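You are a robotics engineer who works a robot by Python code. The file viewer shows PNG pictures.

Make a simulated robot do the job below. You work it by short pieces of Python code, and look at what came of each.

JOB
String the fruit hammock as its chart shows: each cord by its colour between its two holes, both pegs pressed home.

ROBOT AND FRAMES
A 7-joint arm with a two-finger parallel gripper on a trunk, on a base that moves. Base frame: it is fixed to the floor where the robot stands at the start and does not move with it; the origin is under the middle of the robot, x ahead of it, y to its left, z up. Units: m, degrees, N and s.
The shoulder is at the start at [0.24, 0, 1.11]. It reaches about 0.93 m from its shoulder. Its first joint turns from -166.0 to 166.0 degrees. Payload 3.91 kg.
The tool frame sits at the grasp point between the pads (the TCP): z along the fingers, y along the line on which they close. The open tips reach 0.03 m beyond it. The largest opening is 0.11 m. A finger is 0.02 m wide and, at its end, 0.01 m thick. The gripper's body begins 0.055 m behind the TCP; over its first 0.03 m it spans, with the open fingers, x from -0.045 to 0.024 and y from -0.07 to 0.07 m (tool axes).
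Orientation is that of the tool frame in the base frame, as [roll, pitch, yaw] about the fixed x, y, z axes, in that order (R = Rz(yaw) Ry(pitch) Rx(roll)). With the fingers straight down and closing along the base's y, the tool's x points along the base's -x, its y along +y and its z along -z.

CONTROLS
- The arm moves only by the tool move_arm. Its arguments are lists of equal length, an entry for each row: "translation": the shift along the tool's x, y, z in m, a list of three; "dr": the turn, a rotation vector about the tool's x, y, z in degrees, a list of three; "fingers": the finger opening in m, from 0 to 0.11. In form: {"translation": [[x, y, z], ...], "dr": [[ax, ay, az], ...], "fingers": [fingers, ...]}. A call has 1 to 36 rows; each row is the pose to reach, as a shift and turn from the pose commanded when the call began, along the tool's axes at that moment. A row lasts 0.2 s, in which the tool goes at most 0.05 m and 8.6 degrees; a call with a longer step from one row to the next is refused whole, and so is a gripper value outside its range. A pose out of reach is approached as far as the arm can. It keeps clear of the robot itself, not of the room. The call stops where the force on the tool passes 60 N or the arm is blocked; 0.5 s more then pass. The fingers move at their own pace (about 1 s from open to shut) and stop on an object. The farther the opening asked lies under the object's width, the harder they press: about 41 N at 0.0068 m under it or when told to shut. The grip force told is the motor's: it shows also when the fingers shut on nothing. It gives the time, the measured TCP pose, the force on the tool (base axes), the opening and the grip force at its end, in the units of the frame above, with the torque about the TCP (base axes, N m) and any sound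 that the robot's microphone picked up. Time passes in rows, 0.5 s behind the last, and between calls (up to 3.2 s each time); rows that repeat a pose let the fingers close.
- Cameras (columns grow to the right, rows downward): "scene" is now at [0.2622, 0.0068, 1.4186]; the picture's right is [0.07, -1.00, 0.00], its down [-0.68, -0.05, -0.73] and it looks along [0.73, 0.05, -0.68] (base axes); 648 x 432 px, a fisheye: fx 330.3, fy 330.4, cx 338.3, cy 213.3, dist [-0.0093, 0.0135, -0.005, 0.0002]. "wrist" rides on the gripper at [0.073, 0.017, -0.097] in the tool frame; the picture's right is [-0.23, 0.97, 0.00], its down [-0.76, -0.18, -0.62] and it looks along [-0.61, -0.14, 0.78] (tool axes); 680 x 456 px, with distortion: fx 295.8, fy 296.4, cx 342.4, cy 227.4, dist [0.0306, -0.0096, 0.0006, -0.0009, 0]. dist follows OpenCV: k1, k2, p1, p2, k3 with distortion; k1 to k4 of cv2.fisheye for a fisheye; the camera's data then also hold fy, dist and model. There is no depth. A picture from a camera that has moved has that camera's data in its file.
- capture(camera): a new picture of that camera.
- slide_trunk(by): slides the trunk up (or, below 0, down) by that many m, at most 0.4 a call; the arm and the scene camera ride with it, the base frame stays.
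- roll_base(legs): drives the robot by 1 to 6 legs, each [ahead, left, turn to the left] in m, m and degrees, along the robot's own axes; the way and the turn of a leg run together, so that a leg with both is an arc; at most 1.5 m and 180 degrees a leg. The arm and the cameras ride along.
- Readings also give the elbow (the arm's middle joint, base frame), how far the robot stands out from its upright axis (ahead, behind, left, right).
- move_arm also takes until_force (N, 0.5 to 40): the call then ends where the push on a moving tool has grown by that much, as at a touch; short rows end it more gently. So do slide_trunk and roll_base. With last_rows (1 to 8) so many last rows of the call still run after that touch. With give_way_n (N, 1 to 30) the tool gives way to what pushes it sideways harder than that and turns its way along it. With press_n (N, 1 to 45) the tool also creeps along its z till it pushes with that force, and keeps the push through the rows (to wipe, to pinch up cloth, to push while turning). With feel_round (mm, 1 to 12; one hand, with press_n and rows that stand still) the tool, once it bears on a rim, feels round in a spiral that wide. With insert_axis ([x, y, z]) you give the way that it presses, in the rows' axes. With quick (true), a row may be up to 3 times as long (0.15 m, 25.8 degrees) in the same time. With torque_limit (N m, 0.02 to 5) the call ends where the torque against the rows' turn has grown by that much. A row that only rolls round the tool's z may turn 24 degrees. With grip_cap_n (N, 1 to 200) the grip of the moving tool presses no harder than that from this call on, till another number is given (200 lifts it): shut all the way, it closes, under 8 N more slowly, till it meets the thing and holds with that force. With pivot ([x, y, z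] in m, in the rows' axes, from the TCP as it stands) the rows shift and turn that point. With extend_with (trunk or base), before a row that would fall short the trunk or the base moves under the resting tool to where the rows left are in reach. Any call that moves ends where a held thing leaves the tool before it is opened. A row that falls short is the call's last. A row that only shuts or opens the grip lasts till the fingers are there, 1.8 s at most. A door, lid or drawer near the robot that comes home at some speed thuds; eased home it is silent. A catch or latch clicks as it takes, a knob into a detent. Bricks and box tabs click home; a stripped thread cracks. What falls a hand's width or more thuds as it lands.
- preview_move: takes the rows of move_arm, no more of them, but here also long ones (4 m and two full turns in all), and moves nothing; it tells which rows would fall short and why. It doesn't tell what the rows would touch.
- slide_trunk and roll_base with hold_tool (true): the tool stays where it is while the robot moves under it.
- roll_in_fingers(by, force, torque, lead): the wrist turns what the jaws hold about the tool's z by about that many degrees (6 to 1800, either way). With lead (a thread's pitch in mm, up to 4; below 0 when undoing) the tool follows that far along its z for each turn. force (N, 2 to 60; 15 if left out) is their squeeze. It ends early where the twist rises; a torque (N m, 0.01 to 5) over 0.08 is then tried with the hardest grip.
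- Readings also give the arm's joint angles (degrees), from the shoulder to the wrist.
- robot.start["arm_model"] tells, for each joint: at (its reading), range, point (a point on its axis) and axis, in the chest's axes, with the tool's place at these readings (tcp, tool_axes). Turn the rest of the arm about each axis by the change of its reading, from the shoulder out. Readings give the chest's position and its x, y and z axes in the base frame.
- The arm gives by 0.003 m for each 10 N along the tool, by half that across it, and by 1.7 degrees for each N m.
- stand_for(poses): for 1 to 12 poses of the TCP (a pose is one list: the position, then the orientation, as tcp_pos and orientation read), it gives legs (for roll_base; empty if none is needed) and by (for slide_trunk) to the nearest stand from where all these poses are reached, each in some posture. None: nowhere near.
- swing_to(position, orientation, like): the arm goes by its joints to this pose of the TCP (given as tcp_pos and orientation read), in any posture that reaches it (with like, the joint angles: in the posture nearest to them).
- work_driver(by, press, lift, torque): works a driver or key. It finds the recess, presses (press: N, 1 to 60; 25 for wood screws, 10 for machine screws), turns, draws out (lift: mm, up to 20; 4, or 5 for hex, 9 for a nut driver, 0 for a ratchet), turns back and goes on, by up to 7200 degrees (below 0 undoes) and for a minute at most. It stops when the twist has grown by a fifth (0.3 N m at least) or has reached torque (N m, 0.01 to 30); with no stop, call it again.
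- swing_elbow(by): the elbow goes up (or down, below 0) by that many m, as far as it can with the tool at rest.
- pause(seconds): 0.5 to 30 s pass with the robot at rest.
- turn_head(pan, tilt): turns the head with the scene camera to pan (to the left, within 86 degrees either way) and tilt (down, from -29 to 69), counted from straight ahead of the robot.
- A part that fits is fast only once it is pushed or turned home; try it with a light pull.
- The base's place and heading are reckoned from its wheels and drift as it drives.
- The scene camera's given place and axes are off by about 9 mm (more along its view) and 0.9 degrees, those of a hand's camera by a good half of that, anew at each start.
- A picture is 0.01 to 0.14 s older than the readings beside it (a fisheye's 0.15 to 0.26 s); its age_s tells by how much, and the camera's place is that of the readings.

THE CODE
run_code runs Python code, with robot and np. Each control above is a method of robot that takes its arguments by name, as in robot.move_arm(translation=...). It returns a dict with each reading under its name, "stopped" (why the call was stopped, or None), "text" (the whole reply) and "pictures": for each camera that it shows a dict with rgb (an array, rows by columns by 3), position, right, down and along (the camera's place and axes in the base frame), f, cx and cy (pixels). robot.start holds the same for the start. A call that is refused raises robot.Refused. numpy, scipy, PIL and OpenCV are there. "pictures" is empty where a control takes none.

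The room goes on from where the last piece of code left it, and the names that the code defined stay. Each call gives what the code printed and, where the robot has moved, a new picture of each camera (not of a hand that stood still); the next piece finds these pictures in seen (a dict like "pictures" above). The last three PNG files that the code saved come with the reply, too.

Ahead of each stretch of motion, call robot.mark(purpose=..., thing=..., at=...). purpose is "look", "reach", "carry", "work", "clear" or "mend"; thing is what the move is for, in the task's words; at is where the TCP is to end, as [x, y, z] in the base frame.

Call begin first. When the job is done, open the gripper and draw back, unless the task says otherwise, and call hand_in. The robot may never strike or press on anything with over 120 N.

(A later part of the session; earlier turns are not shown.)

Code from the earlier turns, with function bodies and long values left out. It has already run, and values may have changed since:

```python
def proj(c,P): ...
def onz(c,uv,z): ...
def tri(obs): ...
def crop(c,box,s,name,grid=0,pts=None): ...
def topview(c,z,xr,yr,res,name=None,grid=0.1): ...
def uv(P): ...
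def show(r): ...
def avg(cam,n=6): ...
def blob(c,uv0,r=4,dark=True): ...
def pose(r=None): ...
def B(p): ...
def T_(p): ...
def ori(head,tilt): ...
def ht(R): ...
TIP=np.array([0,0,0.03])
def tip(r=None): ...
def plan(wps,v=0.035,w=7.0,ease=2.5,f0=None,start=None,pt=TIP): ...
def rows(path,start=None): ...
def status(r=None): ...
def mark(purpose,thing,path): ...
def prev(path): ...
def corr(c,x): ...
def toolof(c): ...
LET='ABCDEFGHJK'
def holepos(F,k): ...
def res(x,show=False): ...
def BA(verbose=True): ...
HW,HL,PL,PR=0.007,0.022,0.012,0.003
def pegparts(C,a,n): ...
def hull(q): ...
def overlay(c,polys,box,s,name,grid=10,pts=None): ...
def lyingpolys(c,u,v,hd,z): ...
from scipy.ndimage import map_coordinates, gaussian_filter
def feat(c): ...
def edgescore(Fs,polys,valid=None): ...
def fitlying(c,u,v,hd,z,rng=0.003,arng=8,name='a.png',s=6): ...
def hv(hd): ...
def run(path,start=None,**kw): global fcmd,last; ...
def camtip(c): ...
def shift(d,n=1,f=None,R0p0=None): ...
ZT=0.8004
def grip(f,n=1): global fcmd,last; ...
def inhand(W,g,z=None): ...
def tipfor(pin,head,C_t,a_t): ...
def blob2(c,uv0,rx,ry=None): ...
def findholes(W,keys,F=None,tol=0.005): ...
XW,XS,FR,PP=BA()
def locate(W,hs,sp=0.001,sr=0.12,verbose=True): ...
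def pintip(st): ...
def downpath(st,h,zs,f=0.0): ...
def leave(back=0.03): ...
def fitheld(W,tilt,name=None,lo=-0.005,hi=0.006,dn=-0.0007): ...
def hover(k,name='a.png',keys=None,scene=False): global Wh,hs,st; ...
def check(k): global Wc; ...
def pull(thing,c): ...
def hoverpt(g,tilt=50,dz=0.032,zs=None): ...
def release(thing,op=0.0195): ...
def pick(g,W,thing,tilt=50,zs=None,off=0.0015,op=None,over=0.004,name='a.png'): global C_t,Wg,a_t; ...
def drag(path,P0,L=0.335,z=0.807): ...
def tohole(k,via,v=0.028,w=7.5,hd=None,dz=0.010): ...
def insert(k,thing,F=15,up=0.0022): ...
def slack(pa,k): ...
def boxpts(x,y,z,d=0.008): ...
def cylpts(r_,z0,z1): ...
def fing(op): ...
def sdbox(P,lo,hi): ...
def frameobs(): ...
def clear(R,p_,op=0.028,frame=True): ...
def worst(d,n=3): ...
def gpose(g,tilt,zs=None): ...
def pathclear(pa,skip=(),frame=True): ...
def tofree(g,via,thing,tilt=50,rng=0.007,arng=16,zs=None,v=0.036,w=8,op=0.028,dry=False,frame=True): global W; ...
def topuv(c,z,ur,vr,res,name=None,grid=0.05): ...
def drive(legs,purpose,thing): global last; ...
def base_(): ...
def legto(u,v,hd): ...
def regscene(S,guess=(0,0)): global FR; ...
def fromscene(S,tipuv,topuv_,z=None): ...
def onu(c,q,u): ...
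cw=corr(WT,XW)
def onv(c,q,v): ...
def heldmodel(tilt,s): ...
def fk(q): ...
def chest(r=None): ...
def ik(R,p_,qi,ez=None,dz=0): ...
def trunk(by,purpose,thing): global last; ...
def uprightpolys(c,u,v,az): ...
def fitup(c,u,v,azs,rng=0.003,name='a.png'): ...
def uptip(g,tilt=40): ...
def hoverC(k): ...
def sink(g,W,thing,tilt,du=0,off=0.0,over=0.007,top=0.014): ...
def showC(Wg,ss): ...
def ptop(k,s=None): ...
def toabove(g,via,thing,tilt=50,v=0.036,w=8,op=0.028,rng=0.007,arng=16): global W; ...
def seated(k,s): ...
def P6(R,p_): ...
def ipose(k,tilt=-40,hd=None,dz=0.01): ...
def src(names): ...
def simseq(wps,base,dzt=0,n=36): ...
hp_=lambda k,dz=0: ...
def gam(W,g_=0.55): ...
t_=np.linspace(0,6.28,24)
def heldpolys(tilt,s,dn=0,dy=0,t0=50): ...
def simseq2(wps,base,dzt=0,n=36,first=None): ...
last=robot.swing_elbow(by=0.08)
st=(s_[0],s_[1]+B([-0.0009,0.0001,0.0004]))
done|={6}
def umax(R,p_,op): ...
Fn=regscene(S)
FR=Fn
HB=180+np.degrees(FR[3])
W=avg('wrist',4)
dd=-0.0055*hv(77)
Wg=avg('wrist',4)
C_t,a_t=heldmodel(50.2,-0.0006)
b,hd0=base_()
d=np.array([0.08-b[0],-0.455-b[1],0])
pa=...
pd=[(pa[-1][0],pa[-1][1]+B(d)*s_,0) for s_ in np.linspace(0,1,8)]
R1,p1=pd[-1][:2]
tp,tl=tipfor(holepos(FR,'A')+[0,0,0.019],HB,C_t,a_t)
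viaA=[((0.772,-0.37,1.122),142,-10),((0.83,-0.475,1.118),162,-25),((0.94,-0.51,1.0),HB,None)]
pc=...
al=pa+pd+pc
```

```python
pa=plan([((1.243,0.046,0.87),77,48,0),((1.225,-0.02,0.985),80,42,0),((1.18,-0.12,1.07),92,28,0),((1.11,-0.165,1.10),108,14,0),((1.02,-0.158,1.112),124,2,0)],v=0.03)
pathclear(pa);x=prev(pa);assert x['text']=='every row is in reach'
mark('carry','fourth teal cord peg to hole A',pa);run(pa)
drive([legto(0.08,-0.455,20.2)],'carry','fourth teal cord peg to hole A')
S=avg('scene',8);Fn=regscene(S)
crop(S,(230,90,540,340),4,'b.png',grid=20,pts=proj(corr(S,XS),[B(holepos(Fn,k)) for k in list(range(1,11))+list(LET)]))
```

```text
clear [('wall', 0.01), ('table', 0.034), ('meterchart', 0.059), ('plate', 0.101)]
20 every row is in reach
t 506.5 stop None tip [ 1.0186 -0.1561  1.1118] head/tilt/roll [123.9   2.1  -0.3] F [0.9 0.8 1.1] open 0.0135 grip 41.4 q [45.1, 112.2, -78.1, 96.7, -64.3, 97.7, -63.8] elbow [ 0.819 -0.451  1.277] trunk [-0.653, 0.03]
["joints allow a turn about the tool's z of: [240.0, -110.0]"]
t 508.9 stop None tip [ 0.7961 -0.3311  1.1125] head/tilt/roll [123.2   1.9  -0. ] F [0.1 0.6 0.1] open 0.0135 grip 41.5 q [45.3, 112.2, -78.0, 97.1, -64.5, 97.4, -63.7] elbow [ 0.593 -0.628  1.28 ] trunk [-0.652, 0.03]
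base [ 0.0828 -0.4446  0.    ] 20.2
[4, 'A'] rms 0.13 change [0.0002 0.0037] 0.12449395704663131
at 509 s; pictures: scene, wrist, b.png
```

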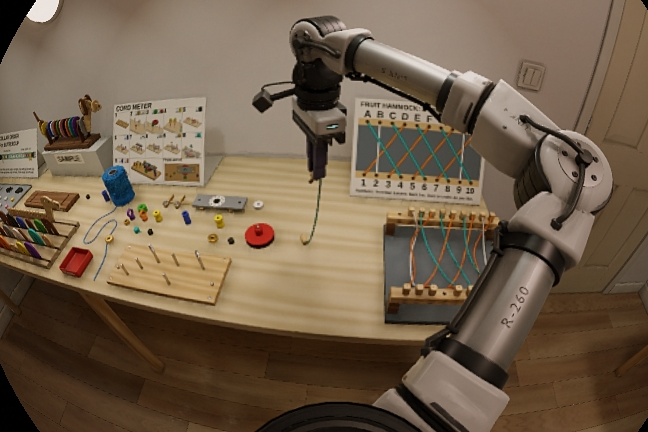

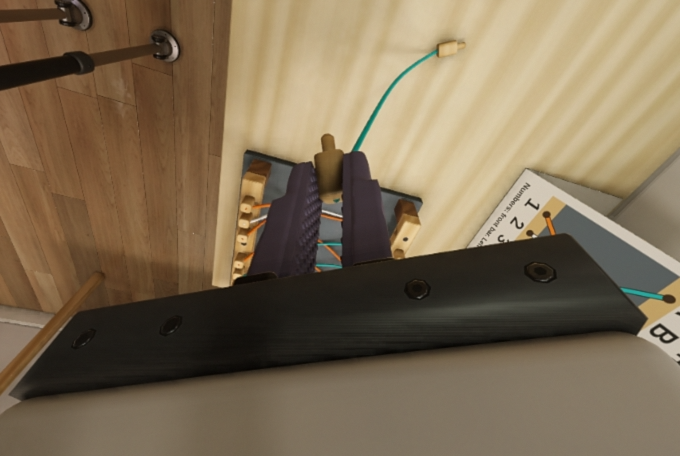

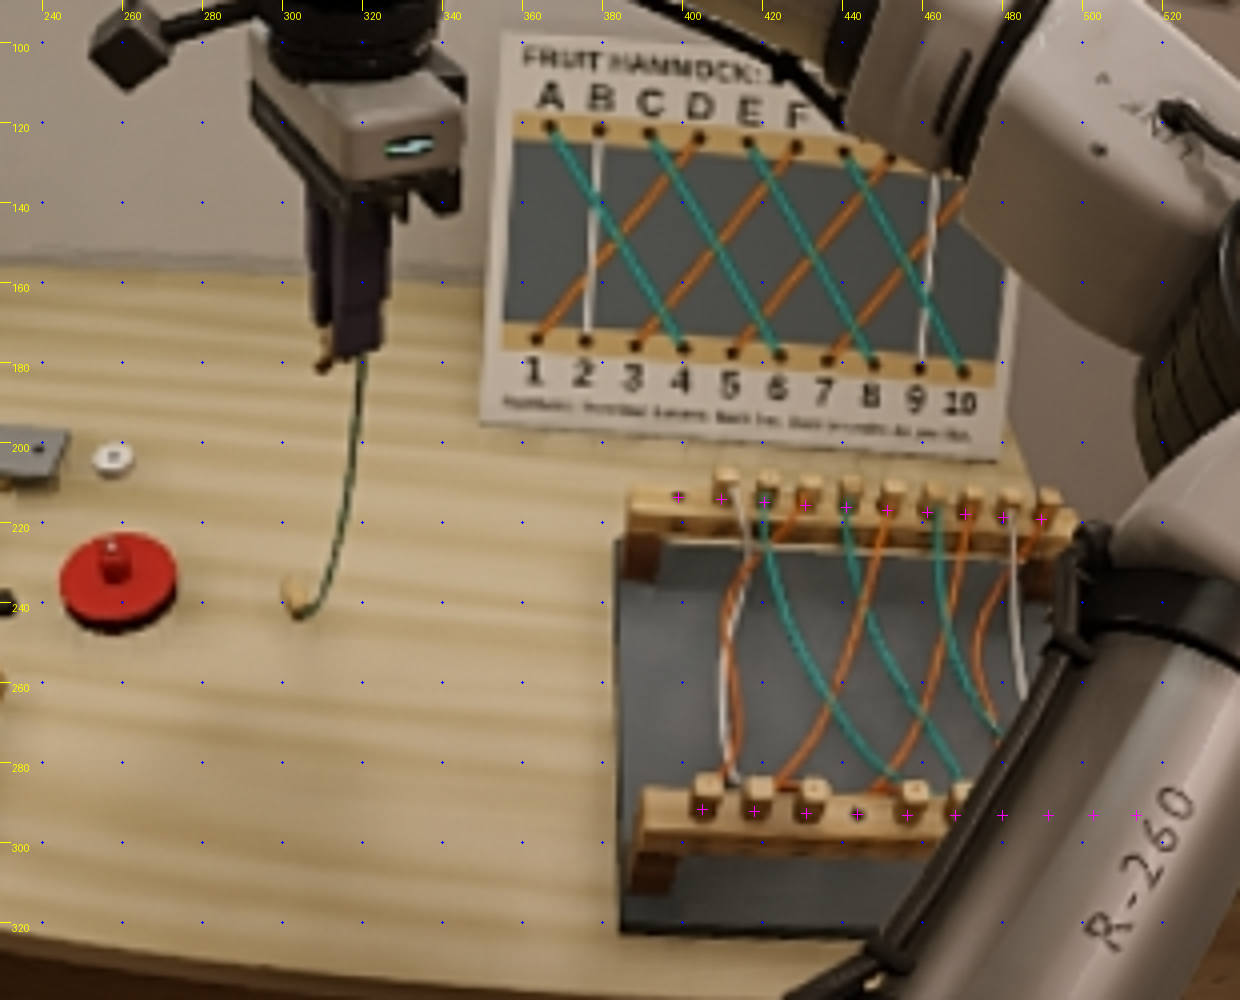

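```python
FR=Fn;HB=180+np.degrees(FR[3]);HC=HB-180;print(FR,HB)
P0=uv(onz(corr(S,XS),[(304,242)],ZT+HW))[0];print(P0)
viaA=[((0.774,-0.38,1.122),142,-10),((0.832,-0.482,1.118),162,-25),((0.94,-0.507,1.0),HB,None)]
pa=tohole('A',viaA,dz=0.016,v=0.028);print(drag(pa,P0)[::2].round(3));pathclear(pa);x=prev(pa);assert x['text']=='every row is in reach'
mark('carry','fourth teal cord peg to hole A',pa);run(pa)
hover('A');S=avg('scene',4);crop(S,(250,150,530,330),4,'b.png',grid=20)
```

```text
[ 0.7273 -0.5209  0.8845  0.0578  0.028   0.2398] 183.31122657937243
[ 0.9055 -0.2677  0.8074]
[[ 0.896 -0.273]
 [ 0.861 -0.299]
 [ 0.843 -0.322]
 [ 0.834 -0.351]
 [ 0.834 -0.355]
 [ 0.834 -0.355]
 [ 0.834 -0.355]
 [ 0.834 -0.355]
 [ 0.834 -0.355]]
clear [('pegB', 0.029), ('pegC', 0.039), ('farbar', 0.05), ('post2', 0.05)]
19 every row is in reach
t 513.5 stop None tip [ 0.9663 -0.5086  0.9219] head/tilt/roll [-176.7  -39.7   -0. ] F [-0.   1.3 -0.3] open 0.0135 grip 40.7 q [65.0, 86.6, -92.5, 103.4, -121.9, 58.6, -132.9] elbow [ 0.524 -0.73   1.114] trunk [-0.652, 0.03]
["joints allow a turn about the tool's z of: [350.0, -60.0]"]
locate ['A'] shift mm [-0.6  0.7 -1.1] rot [0.01 0.01 0.  ] rms px 0.06
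pin-hole mm [-0.7  0.8 14.1] axis [ 0.001 -0.    -1.   ]
at 514 s; pictures: scene, wrist, a.png, b.png
```

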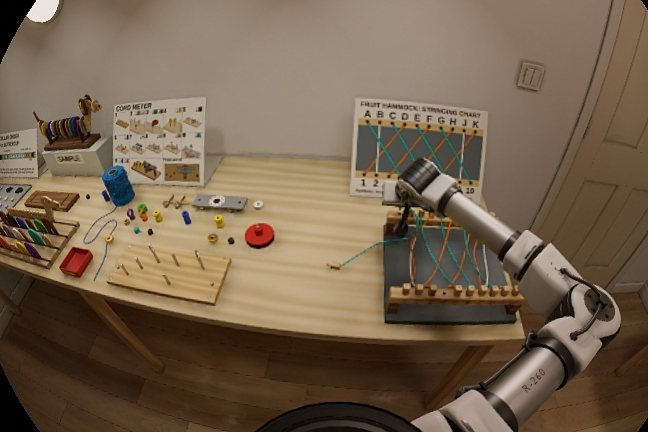

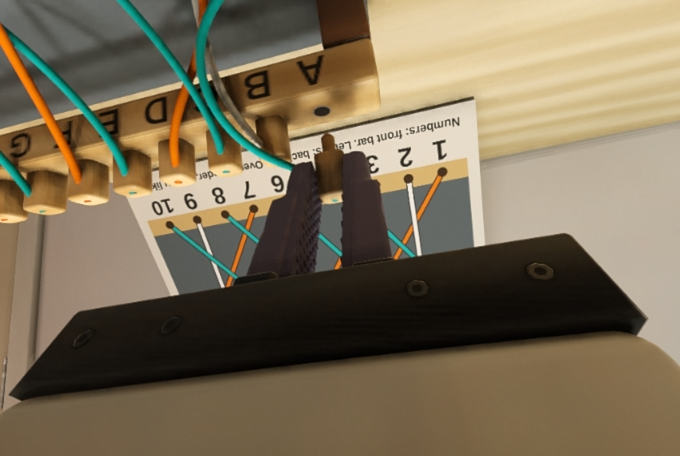

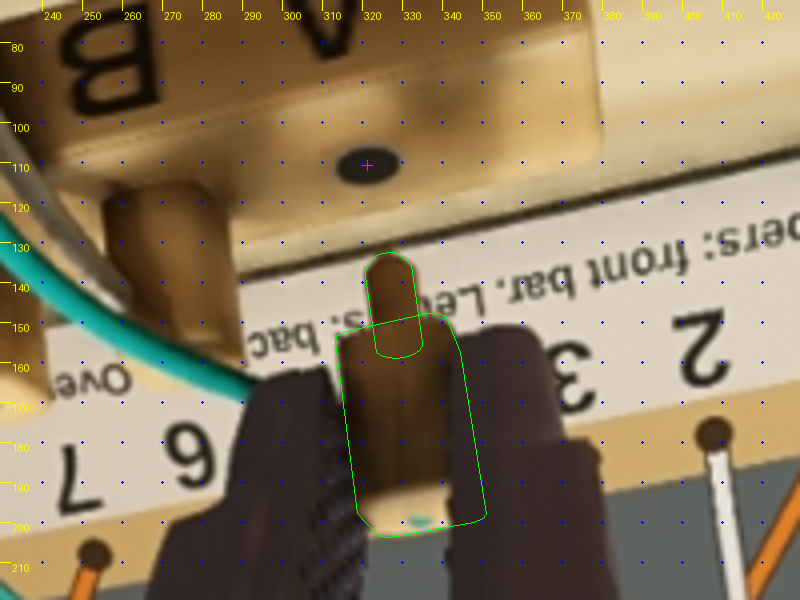

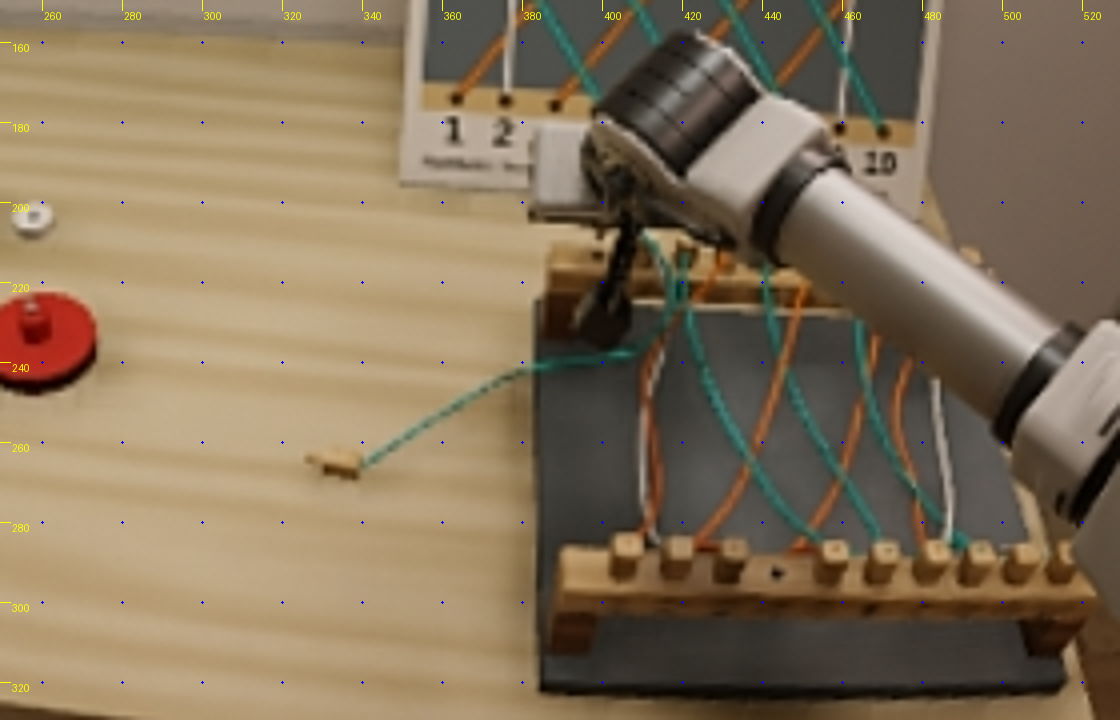

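```python
h=holepos(FR,'A')
pa=downpath(st,h+[0.0004,0,0],[0.009,0.0055]);mark('carry','fourth teal cord peg to hole A',pa);run(pa,st)
hover('A')
```

```text
t 514.2 stop None tip [ 0.9674 -0.5091  0.9127] head/tilt/roll [-176.7  -39.7   -0. ] F [-0.4  0.3 -0.1] open 0.0135 grip 41.0 q [64.9, 86.0, -93.2, 103.1, -122.7, 58.0, -132.8] elbow [ 0.526 -0.731  1.11 ] trunk [-0.652, 0.03]
["joints allow a turn about the tool's z of: [350.0, -70.0]"]
locate ['A'] shift mm [-0.4  1.5 -1. ] rot [0.02 0.01 0.01] rms px 0.07
pin-hole mm [ 0.8 -0.4  5.9] axis [ 0.002 -0.001 -1.   ]
at 514 s; pictures: scene, wrist, a.png
```

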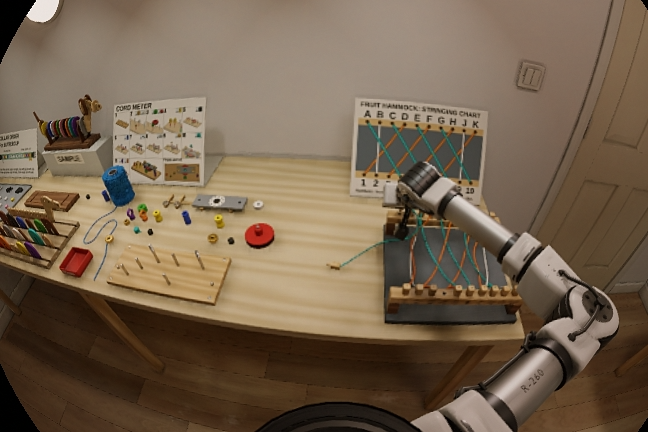

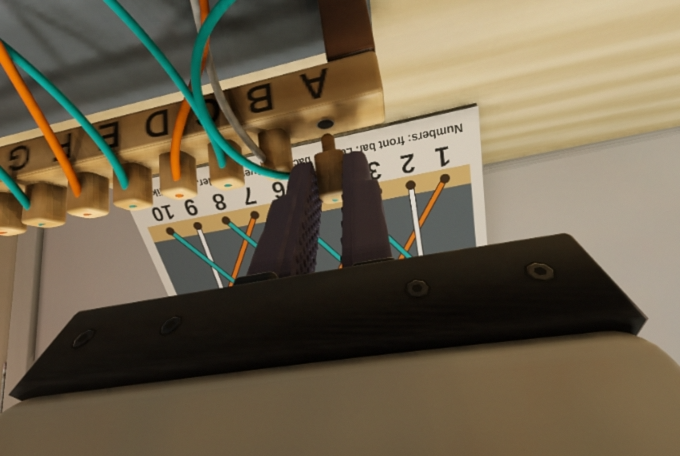

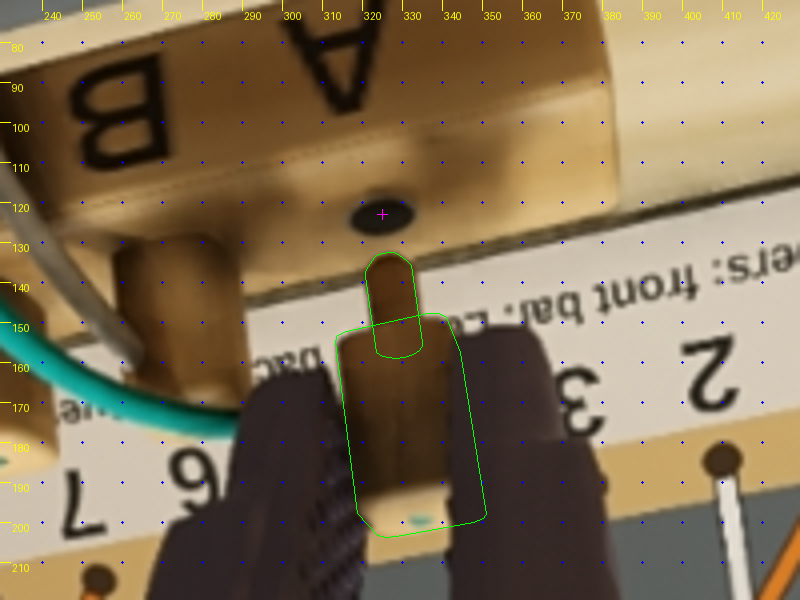

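```python
st=(st[0],st[1]+B([-0.0007,0,0]))
ok=insert('A','fourth teal cord peg into hole A',up=0.0032);print(ok)
S=avg('scene',8);crop(S,(315,245,375,285),14,'b.png',grid=5)
```

```text
t 517.5 stop None tip [ 0.9678 -0.5081  0.8952] head/tilt/roll [-176.6  -39.9   -0.4] F [-0.3 -2.4 -2. ] open 0.0134 grip 40.7 q [64.7, 84.6, -94.9, 102.6, -125.0, 56.8, -132.2] elbow [ 0.528 -0.725  1.1  ] trunk [-0.652, 0.03]
["joints allow a turn about the tool's z of: [350.0, -80.0]", 'a touch in row 11; it went on from row 14', 'heard: snap']
pin-hole mm [  2.3  -1.2 -12.4]
True
at 518 s; pictures: scene, wrist, a.png, b.png
```

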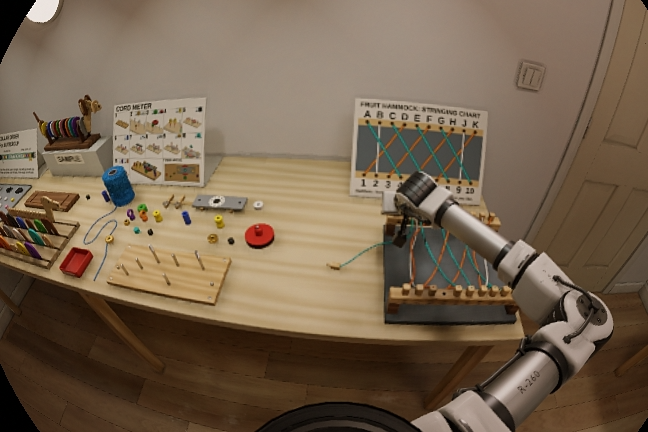

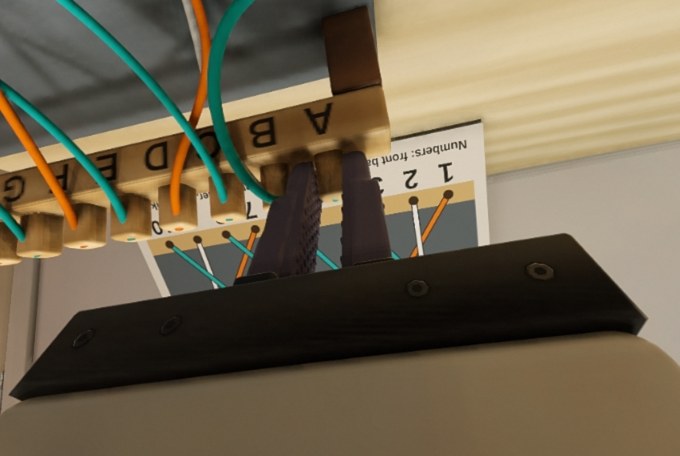

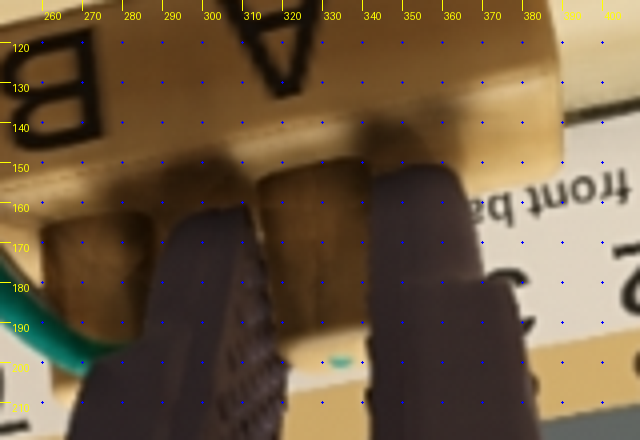

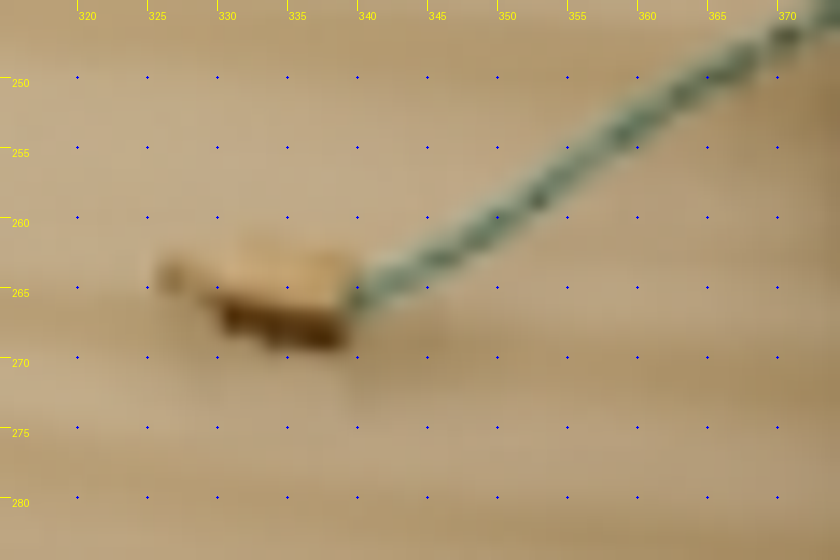

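```python
done|={'A'}
g=fromscene(S,(325.5,263.5),(339.5,266))
print(worst(clear(*gpose(g,50))))
release('fourth teal cord peg in hole A',0.018)
via=[((0.915,-0.49,0.96),162,-20),((0.865,-0.42,0.955),118,20)]
g=tofree(g,via,'fourth teal cord, free peg')
S=avg('scene',4);crop(S,(350,170,560,340),5,'b.png',grid=20)
```

```text
len 0.036 [ 0.841  -0.3594  0.8074] 85.39840453926514
[('board', 0.023), ('table', 0.028), ('nearbar', 0.033)]
t 518.4 stop None tip [ 0.9686 -0.5055  0.8963] head/tilt/roll [-176.5  -39.9    0.2] F [0. 0. 1.] open 0.0186 grip 0.0 q [64.8, 84.5, -94.7, 102.6, -124.6, 56.7, -132.3] elbow [ 0.528 -0.725  1.1  ] trunk [-0.652, 0.03]
['mean force: [-0.23, 0.07, -0.6]', "joints allow a turn about the tool's z of: [350.0, -80.0]"]
clear [('nearbar', 0.034), ('post0', 0.034), ('peg1', 0.041), ('board', 0.051)]
22 every row is in reach
t 523.3 stop None tip [ 0.842  -0.364   0.8406] head/tilt/roll [85.3 49.7  0.3] F [-0.2 -0.2 -0.4] open 0.0286 grip 0.0 q [66.1, 61.7, -85.7, 95.8, -75.8, 68.6, -60.9] elbow [ 0.501 -0.697  0.967] trunk [-0.652, 0.03]
["joints allow a turn about the tool's z of: [300.0, -110.0]"]
peg [ 0.8417 -0.3611 86.1745] score 0.951
at 523 s; pictures: scene, wrist, a.png, b.png
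```

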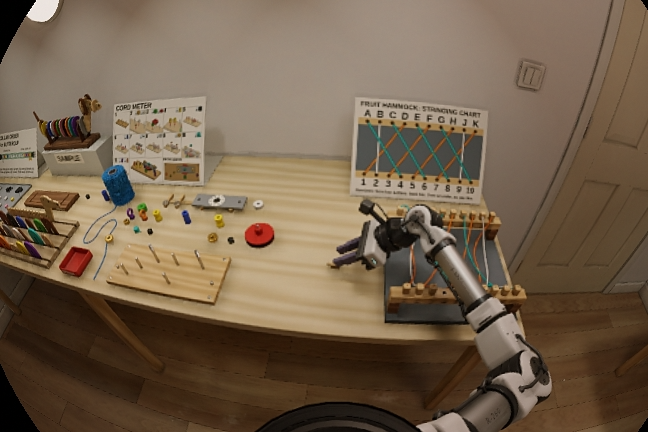

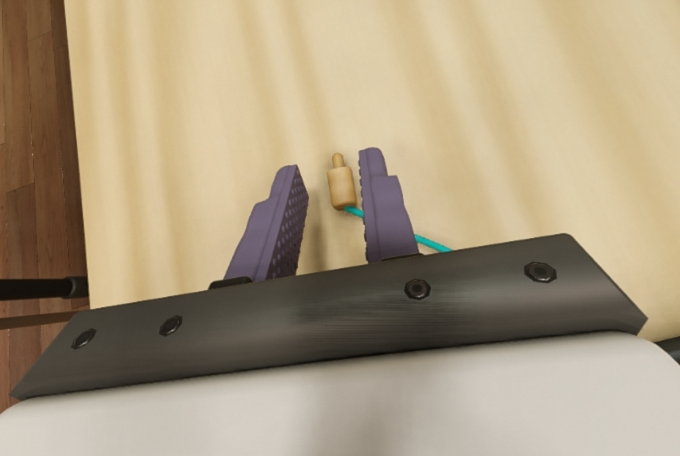

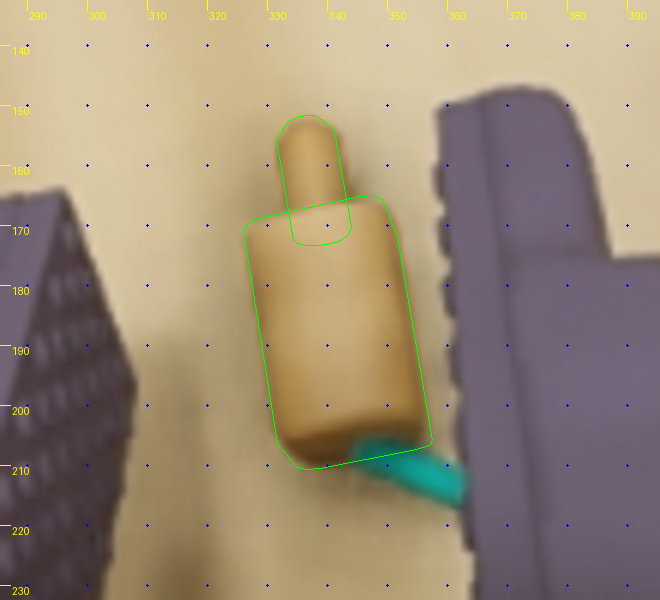

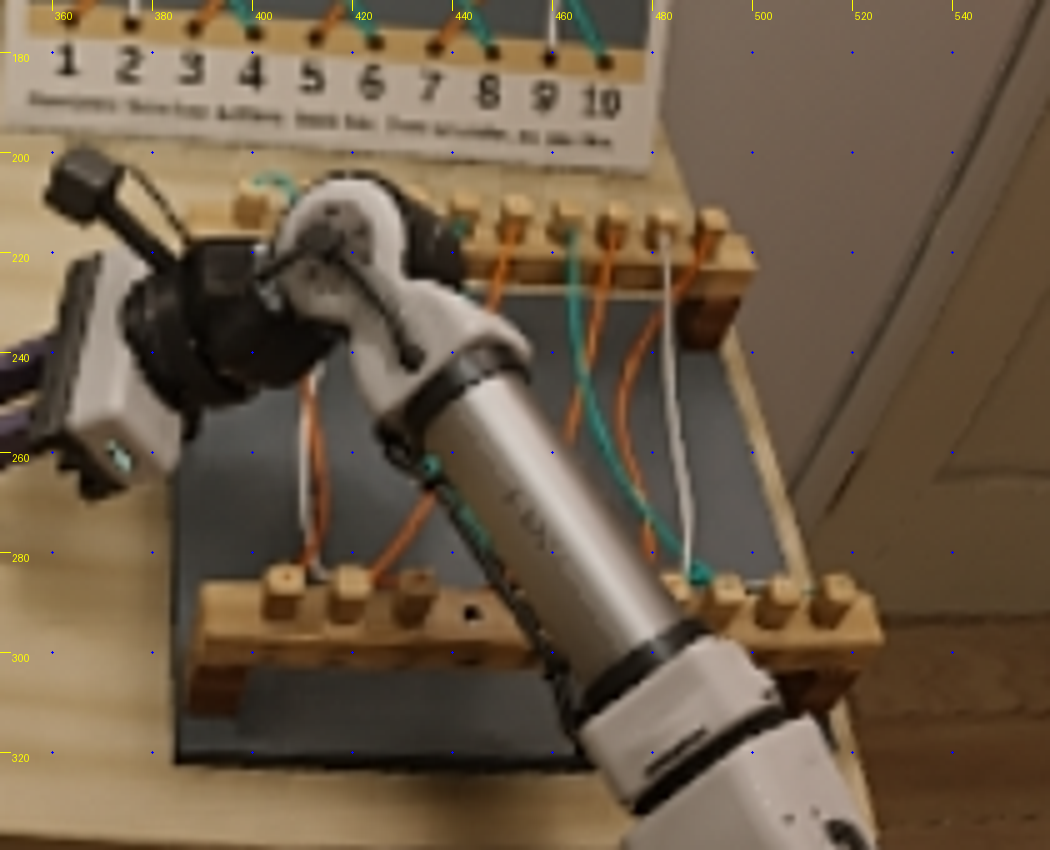

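```python
robot.mark(purpose='reach',thing='fourth teal cord, free peg',at=last['tcp_pos'])
last=robot.swing_elbow(by=0.075);status()
W=avg('wrist',4);g=fitlying(corr(W,XW),*g,ZT+HW,rng=0.003,arng=8,name=None)
pick(g,W,'fourth teal cord, free peg',tilt=50,over=0.009,off=0.0012)
S=avg('scene',4);crop(S,(350,170,480,280),7,'b.png',grid=20)
```

```text
t 524.2 stop None tip [ 0.8419 -0.364   0.8405] head/tilt/roll [85.3 49.7  0.3] F [-0.5  0.1 -0.1] open 0.0286 grip 0.0 q [65.8, 74.0, -96.8, 95.8, -62.5, 57.1, -65.8] elbow [ 0.515 -0.723  1.033] trunk [-0.652, 0.03]
peg [ 0.8417 -0.3611 87.0254] score 0.951
t 527.3 stop None tip [ 0.8419 -0.3596  0.8081] head/tilt/roll [86.9 50.3 -0.3] F [ 0.4  0.3 -0.3] open 0.0136 grip 40.8 q [64.3, 70.8, -98.1, 92.1, -62.8, 57.8, -69.8] elbow [ 0.519 -0.712  1.014] trunk [-0.651, 0.032]
["joints allow a turn about the tool's z of: [300.0, -100.0]", 'a touch in row 9; it went on from row 10']
camtip [ 0.8428 -0.3592  0.8079]
held offset mm 0.2 score 0.301
at 527 s; pictures: scene, wrist, a.png, b.png
```

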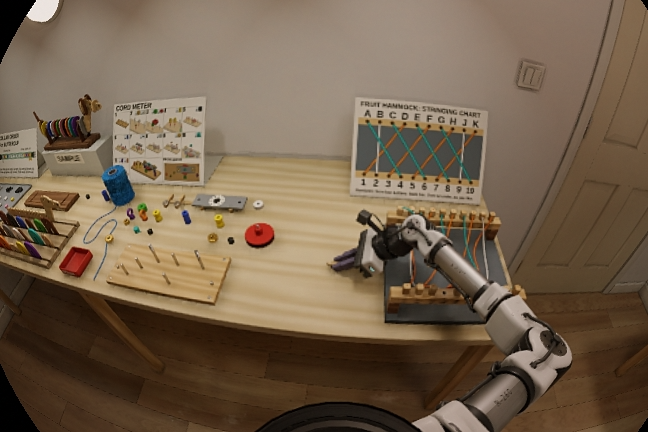

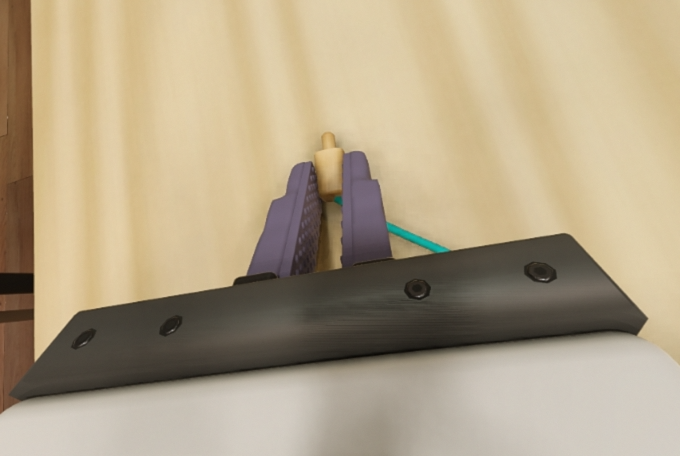

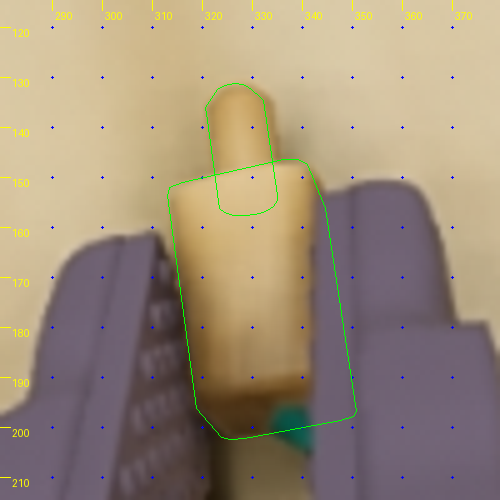

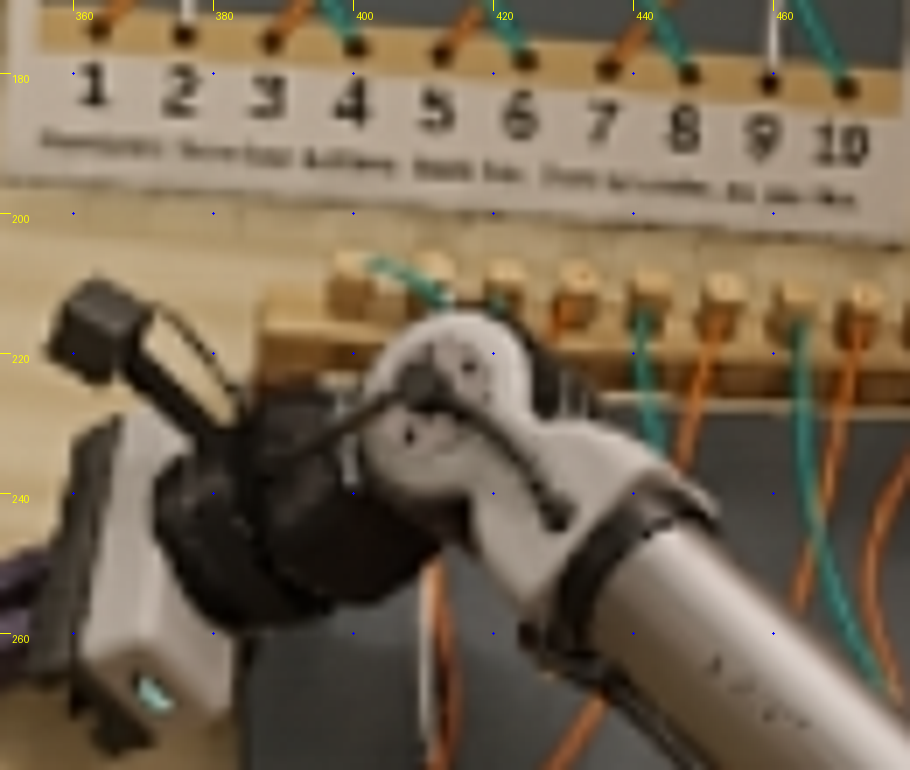

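```python
via=[((0.836,-0.362,0.88),88,46),((0.80,-0.40,1.02),112,22),((0.765,-0.495,1.075),150,-12),((0.741,-0.588,0.995),179,-36)]
pa=tohole(4,via,dz=0.019,v=0.031);slack(pa,'A');pathclear(pa[2:]);x=prev(pa+[(pa[-1][0],pa[-1][1]-[0,0,0.035],0)]);assert x['text']=='every row is in reach'
mark('carry','fourth teal cord peg to hole 4',pa);run(pa)
hover(4);S=avg('scene',4);crop(S,(350,170,560,340),5,'b.png',grid=20)
```

```text
max span 0.264
clear [('peg3', 0.033), ('peg5', 0.033), ('peg2', 0.041), ('peg6', 0.041)]
26 every row is in reach
t 532.7 stop None tip [ 0.7311 -0.6052  0.9251] head/tilt/roll [-176.8  -40.1   -0.2] F [0.2 0.4 0. ] open 0.0136 grip 41.3 q [108.7, 85.1, -93.8, 139.5, -119.3, 57.8, -142.4] elbow [ 0.264 -0.785  1.1  ] trunk [-0.651, 0.032]
["joints allow a turn about the tool's z of: [360.0, -40.0]"]
locate [4] shift mm [-0.7  0.3 -1.1] rot [0.   0.01 0.  ] rms px 0.05
pin-hole mm [-0.2 -0.3 17.8] axis [ 0.008 -0.005 -1.   ]
at 533 s; pictures: scene, wrist, a.png, b.png
```

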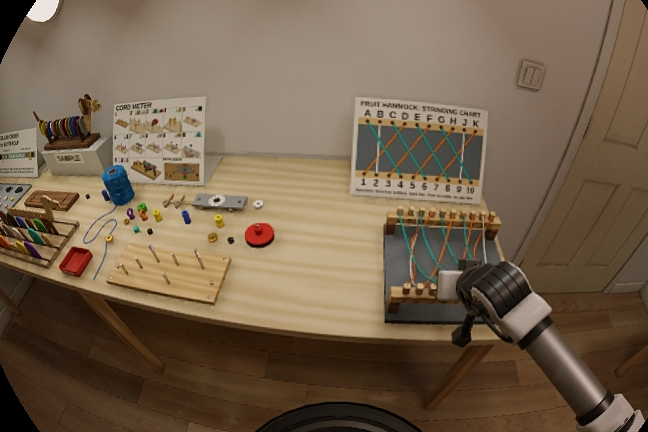

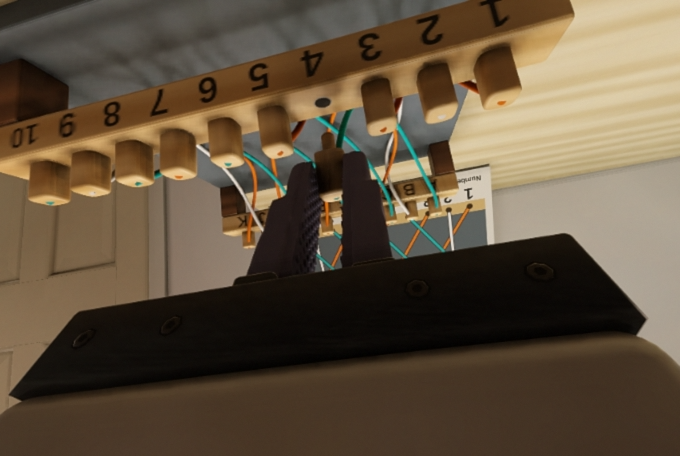

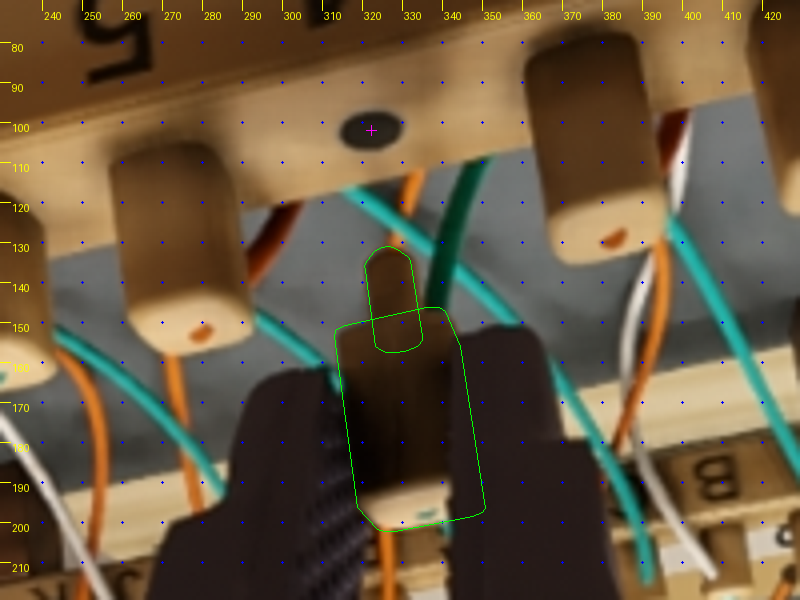

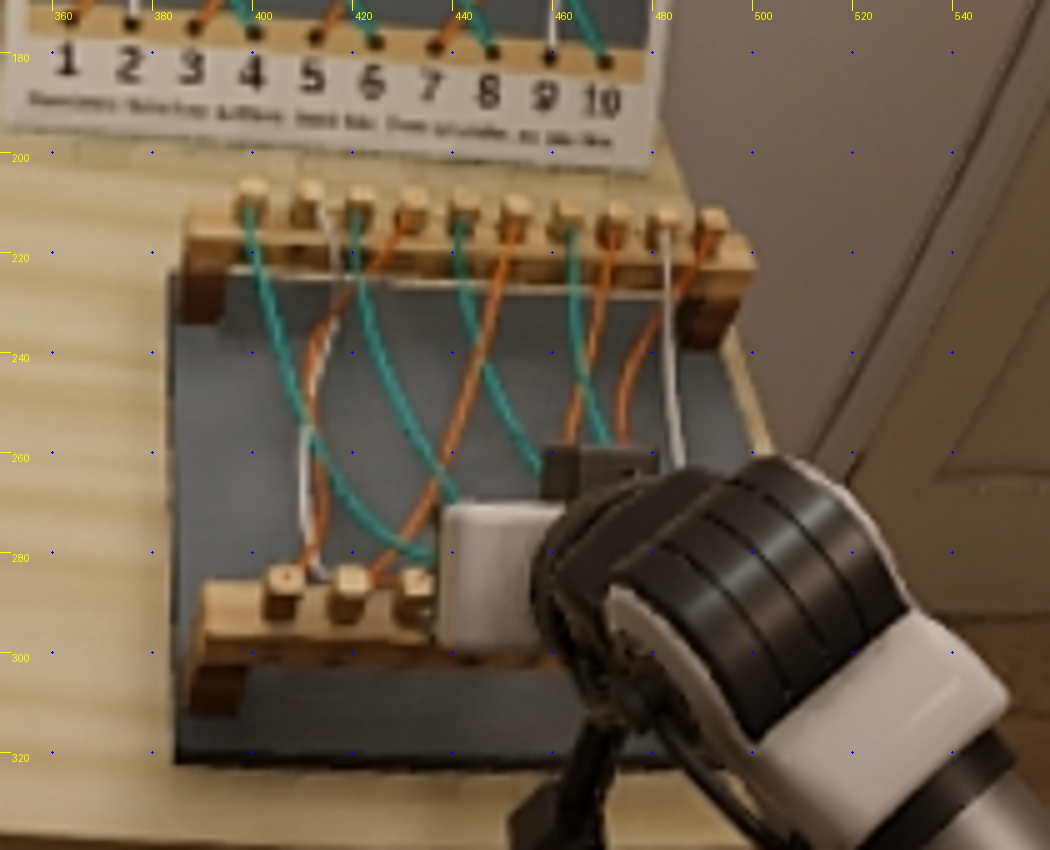

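```python
cW=corr(Wh,XW);ray4=B(holepos(FR,4))-(st[1]+st[0]@cw['position']);ray4/=np.linalg.norm(ray4);print(T_(ray4))
Fs=feat(Wh)
def sidescore(s_):
    tot=[]
    for k in (1,2,3,5,6,7,8,9,10):
        hq=seated(k,s_);e=np.roll(hq,-1,0)-hq;l=np.linalg.norm(e,axis=1);s=np.r_[0,np.cumsum(l)];t=np.linspace(0,s[-1],80,endpoint=False);i=np.searchsorted(s,t,side='right')-1
        p=hq[i]+e[i]*((t-s[i])/l[i])[:,None];n=np.stack([e[i,1],-e[i,0]],1)/l[i,None]
        gg_=lambda f,q:map_coordinates(f,[q[:,1],q[:,0]],order=1,mode='nearest')
        tot.append(np.tanh(np.sqrt(sum((gg_(f,p+n*1.2)-gg_(f,p-n*1.2))**2 for f in Fs))/0.25).mean())
    return np.mean(tot)
for m in np.arange(-6,4.1,1): 
    s_=(st[0],st[1]+ray4*m*1e-3);print(m,round(sidescore(s_),3),((pintip(s_)-holepos(FR,4))*1e3).round(1))
overlay(Wh,[seated(k,st) for k in (1,2,3,5,6,7,8,9,10)],[10,20,560,220],2.4,'a.png',grid=0)
```

```text
[ 0.8177 -0.0835 -0.5695]
-6.0 0.645 [-5.1  0.2 21.2]
-5.0 0.703 [-4.3  0.1 20.6]
-4.0 0.799 [-3.5  0.1 20.1]
-3.0 0.895 [-2.7 -0.  19.5]
-2.0 0.926 [-1.9 -0.1 18.9]
-1.0 0.918 [-1.  -0.2 18.4]
0.0 0.862 [-0.2 -0.3 17.8]
1.0 0.779 [ 0.6 -0.4 17.2]
2.0 0.706 [ 1.4 -0.4 16.7]
3.0 0.652 [ 2.2 -0.5 16.1]
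4.0 0.602 [ 3.1 -0.6 15.5]
at 533 s; pictures: a.png
```

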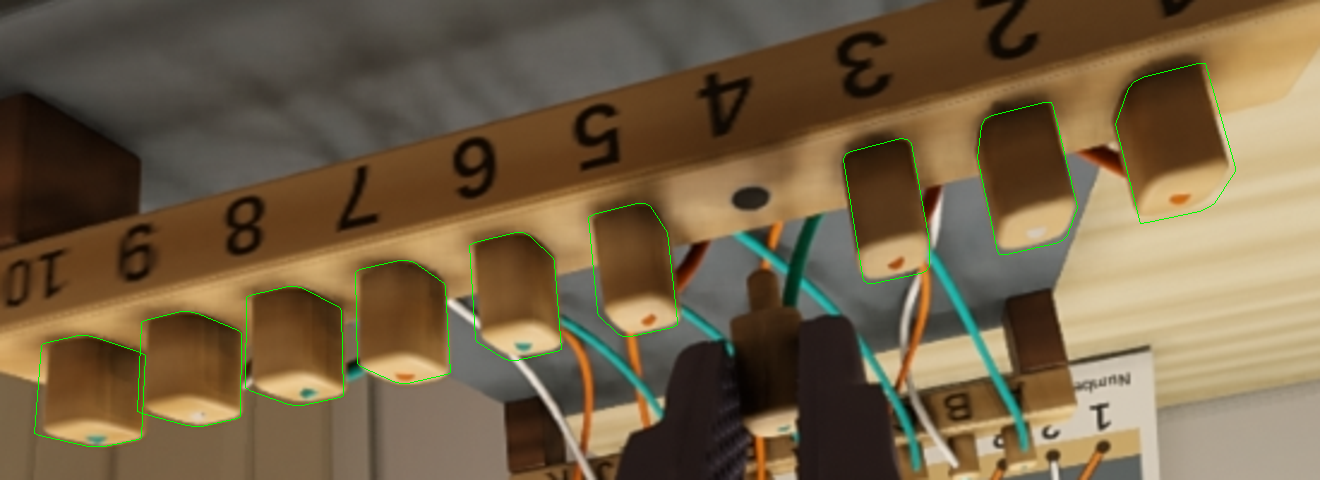

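```python
h=holepos(FR,4);st=(st[0],st[1]+ray4*-0.0017)
pa=downpath(st,h+[0.0005,0,0],[0.013,0.008,0.0055]);mark('carry','fourth teal cord peg to hole 4',pa);run(pa,st)
hover(4);Fs=feat(Wh)
if 4 not in hs: print('hole not found')
ray4=B(h)-(st[1]+st[0]@cw['position']);ray4/=np.linalg.norm(ray4)
ms=np.arange(-4,3.1,0.5);sc=[sidescore((st[0],st[1]+ray4*m*1e-3)) for m in ms];print(np.c_[ms,sc].round(3).T)
m=ms[int(np.argmax(sc))];st=(st[0],st[1]+ray4*m*1e-3);print(((pintip(st)-h)*1e3).round(1))
```

```text
t 533.8 stop None tip [ 0.7331 -0.6047  0.9135] head/tilt/roll [-176.7  -40.1   -0.1] F [ 0.6 -0.2 -1. ] open 0.0136 grip 41.0 q [108.3, 84.1, -95.9, 138.8, -121.7, 57.2, -142.2] elbow [ 0.267 -0.786  1.094] trunk [-0.651, 0.032]
["joints allow a turn about the tool's z of: [360.0, -50.0]"]
pin-hole mm [ 1.4 -1.   4.6] axis [ 0.005 -0.004 -1.   ]
hole not found
[[-4.    -3.5   -3.    -2.5   -2.    -1.5   -1.    -0.5    0.     0.5    1.     1.5    2.     2.5    3.   ]
 [ 0.683  0.695  0.709  0.721  0.729  0.732  0.741  0.768  0.778  0.784  0.792  0.791  0.769  0.756  0.742]]
[ 2.3 -1.1  4.1]
at 534 s; pictures: scene, wrist, a.png
```

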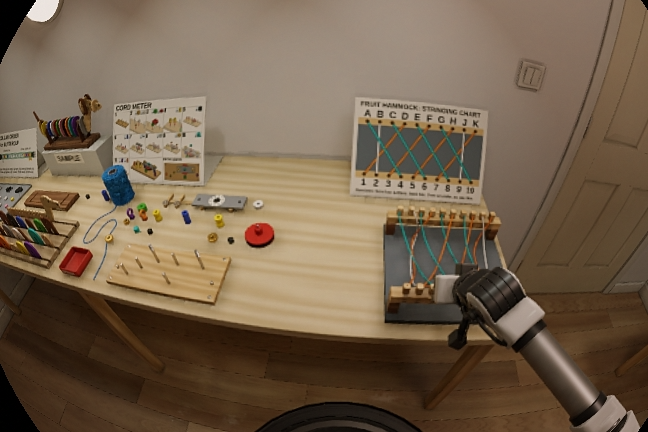

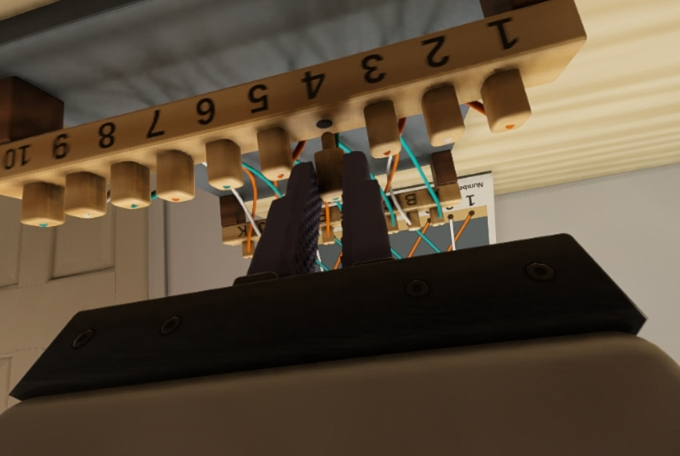

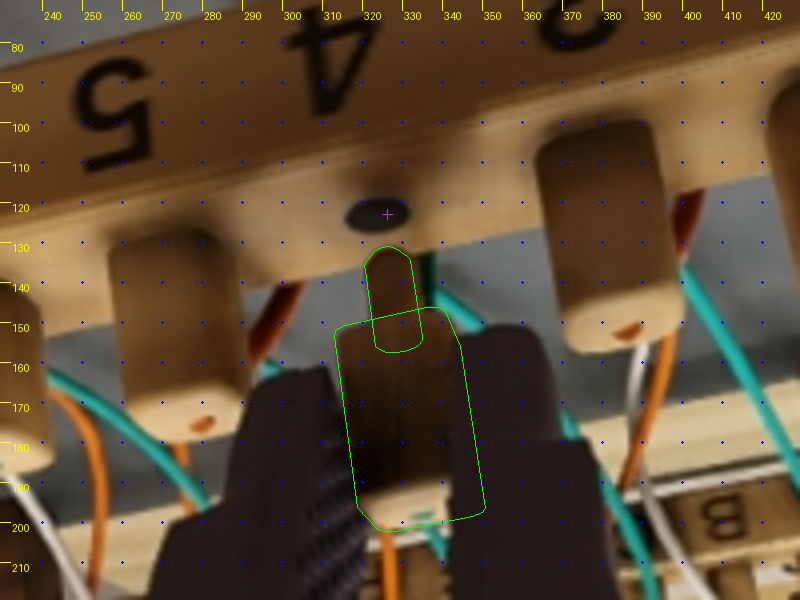

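```python
hs={4:np.array([323.9,123.1])};st=locate(Wh,hs,sp=0.001)
ray4=B(h)-(st[1]+st[0]@cw['position']);ray4/=np.linalg.norm(ray4)
sc=[sidescore((st[0],st[1]+ray4*m*1e-3)) for m in ms];print(np.c_[ms,sc].round(3).T)
m=ms[int(np.argmax(sc))];st=(st[0],st[1]+ray4*m*1e-3);print(((pintip(st)-h)*1e3).round(1))
ring=proj(cw,(np.array([B(h+0.004*np.array([np.cos(a),np.sin(a),0])) for a in t_])-st[1])@st[0])
overlay(gam(Wh),[ring,seated(3,st),seated(5,st)],[250,90,410,190],7,'a.png',grid=10)
```

```text
locate [4] shift mm [0.2 1.2 0.1] rot [ 0.01 -0.    0.  ] rms px 0.05
[[-4.    -3.5   -3.    -2.5   -2.    -1.5   -1.    -0.5    0.     0.5    1.     1.5    2.     2.5    3.   ]
 [ 0.731  0.766  0.817  0.873  0.909  0.923  0.932  0.937  0.914  0.869  0.833  0.796  0.759  0.712  0.679]]
[1.2 0.2 5. ]
at 534 s; pictures: a.png
```

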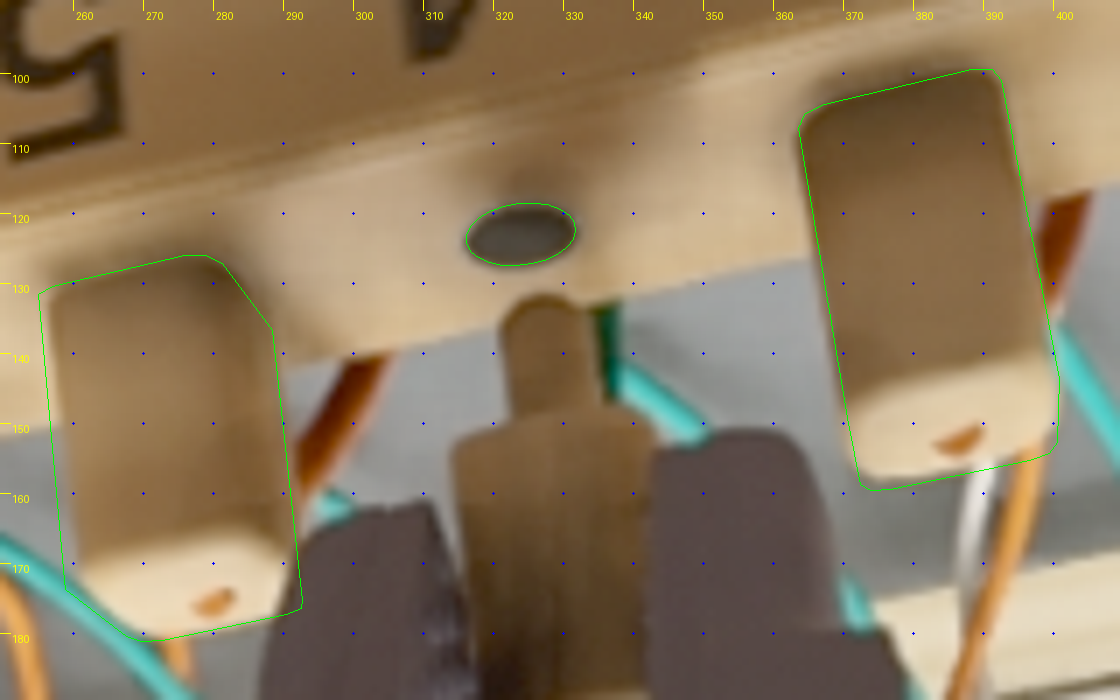

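```python
st=(st[0],st[1]+B([-0.0008,0.0002,0]))
ok=insert(4,'fourth teal cord peg into hole 4',up=0.0032);print(ok)
```

```text
t 536.7 stop None tip [ 0.7328 -0.6056  0.8951] head/tilt/roll [-176.6  -39.9   -0.2] F [ 3.3  1.7 -3.6] open 0.0136 grip 40.9 q [108.7, 82.3, -98.9, 138.2, -124.7, 56.2, -142.8] elbow [ 0.264 -0.786  1.085] trunk [-0.653, 0.029]
["joints allow a turn about the tool's z of: [360.0, -50.0]", 'a touch in row 9; it went on from row 13', 'heard: snap']
pin-hole mm [  1.8   0.3 -12.6]
True
at 537 s; pictures: scene, wrist, a.png
```

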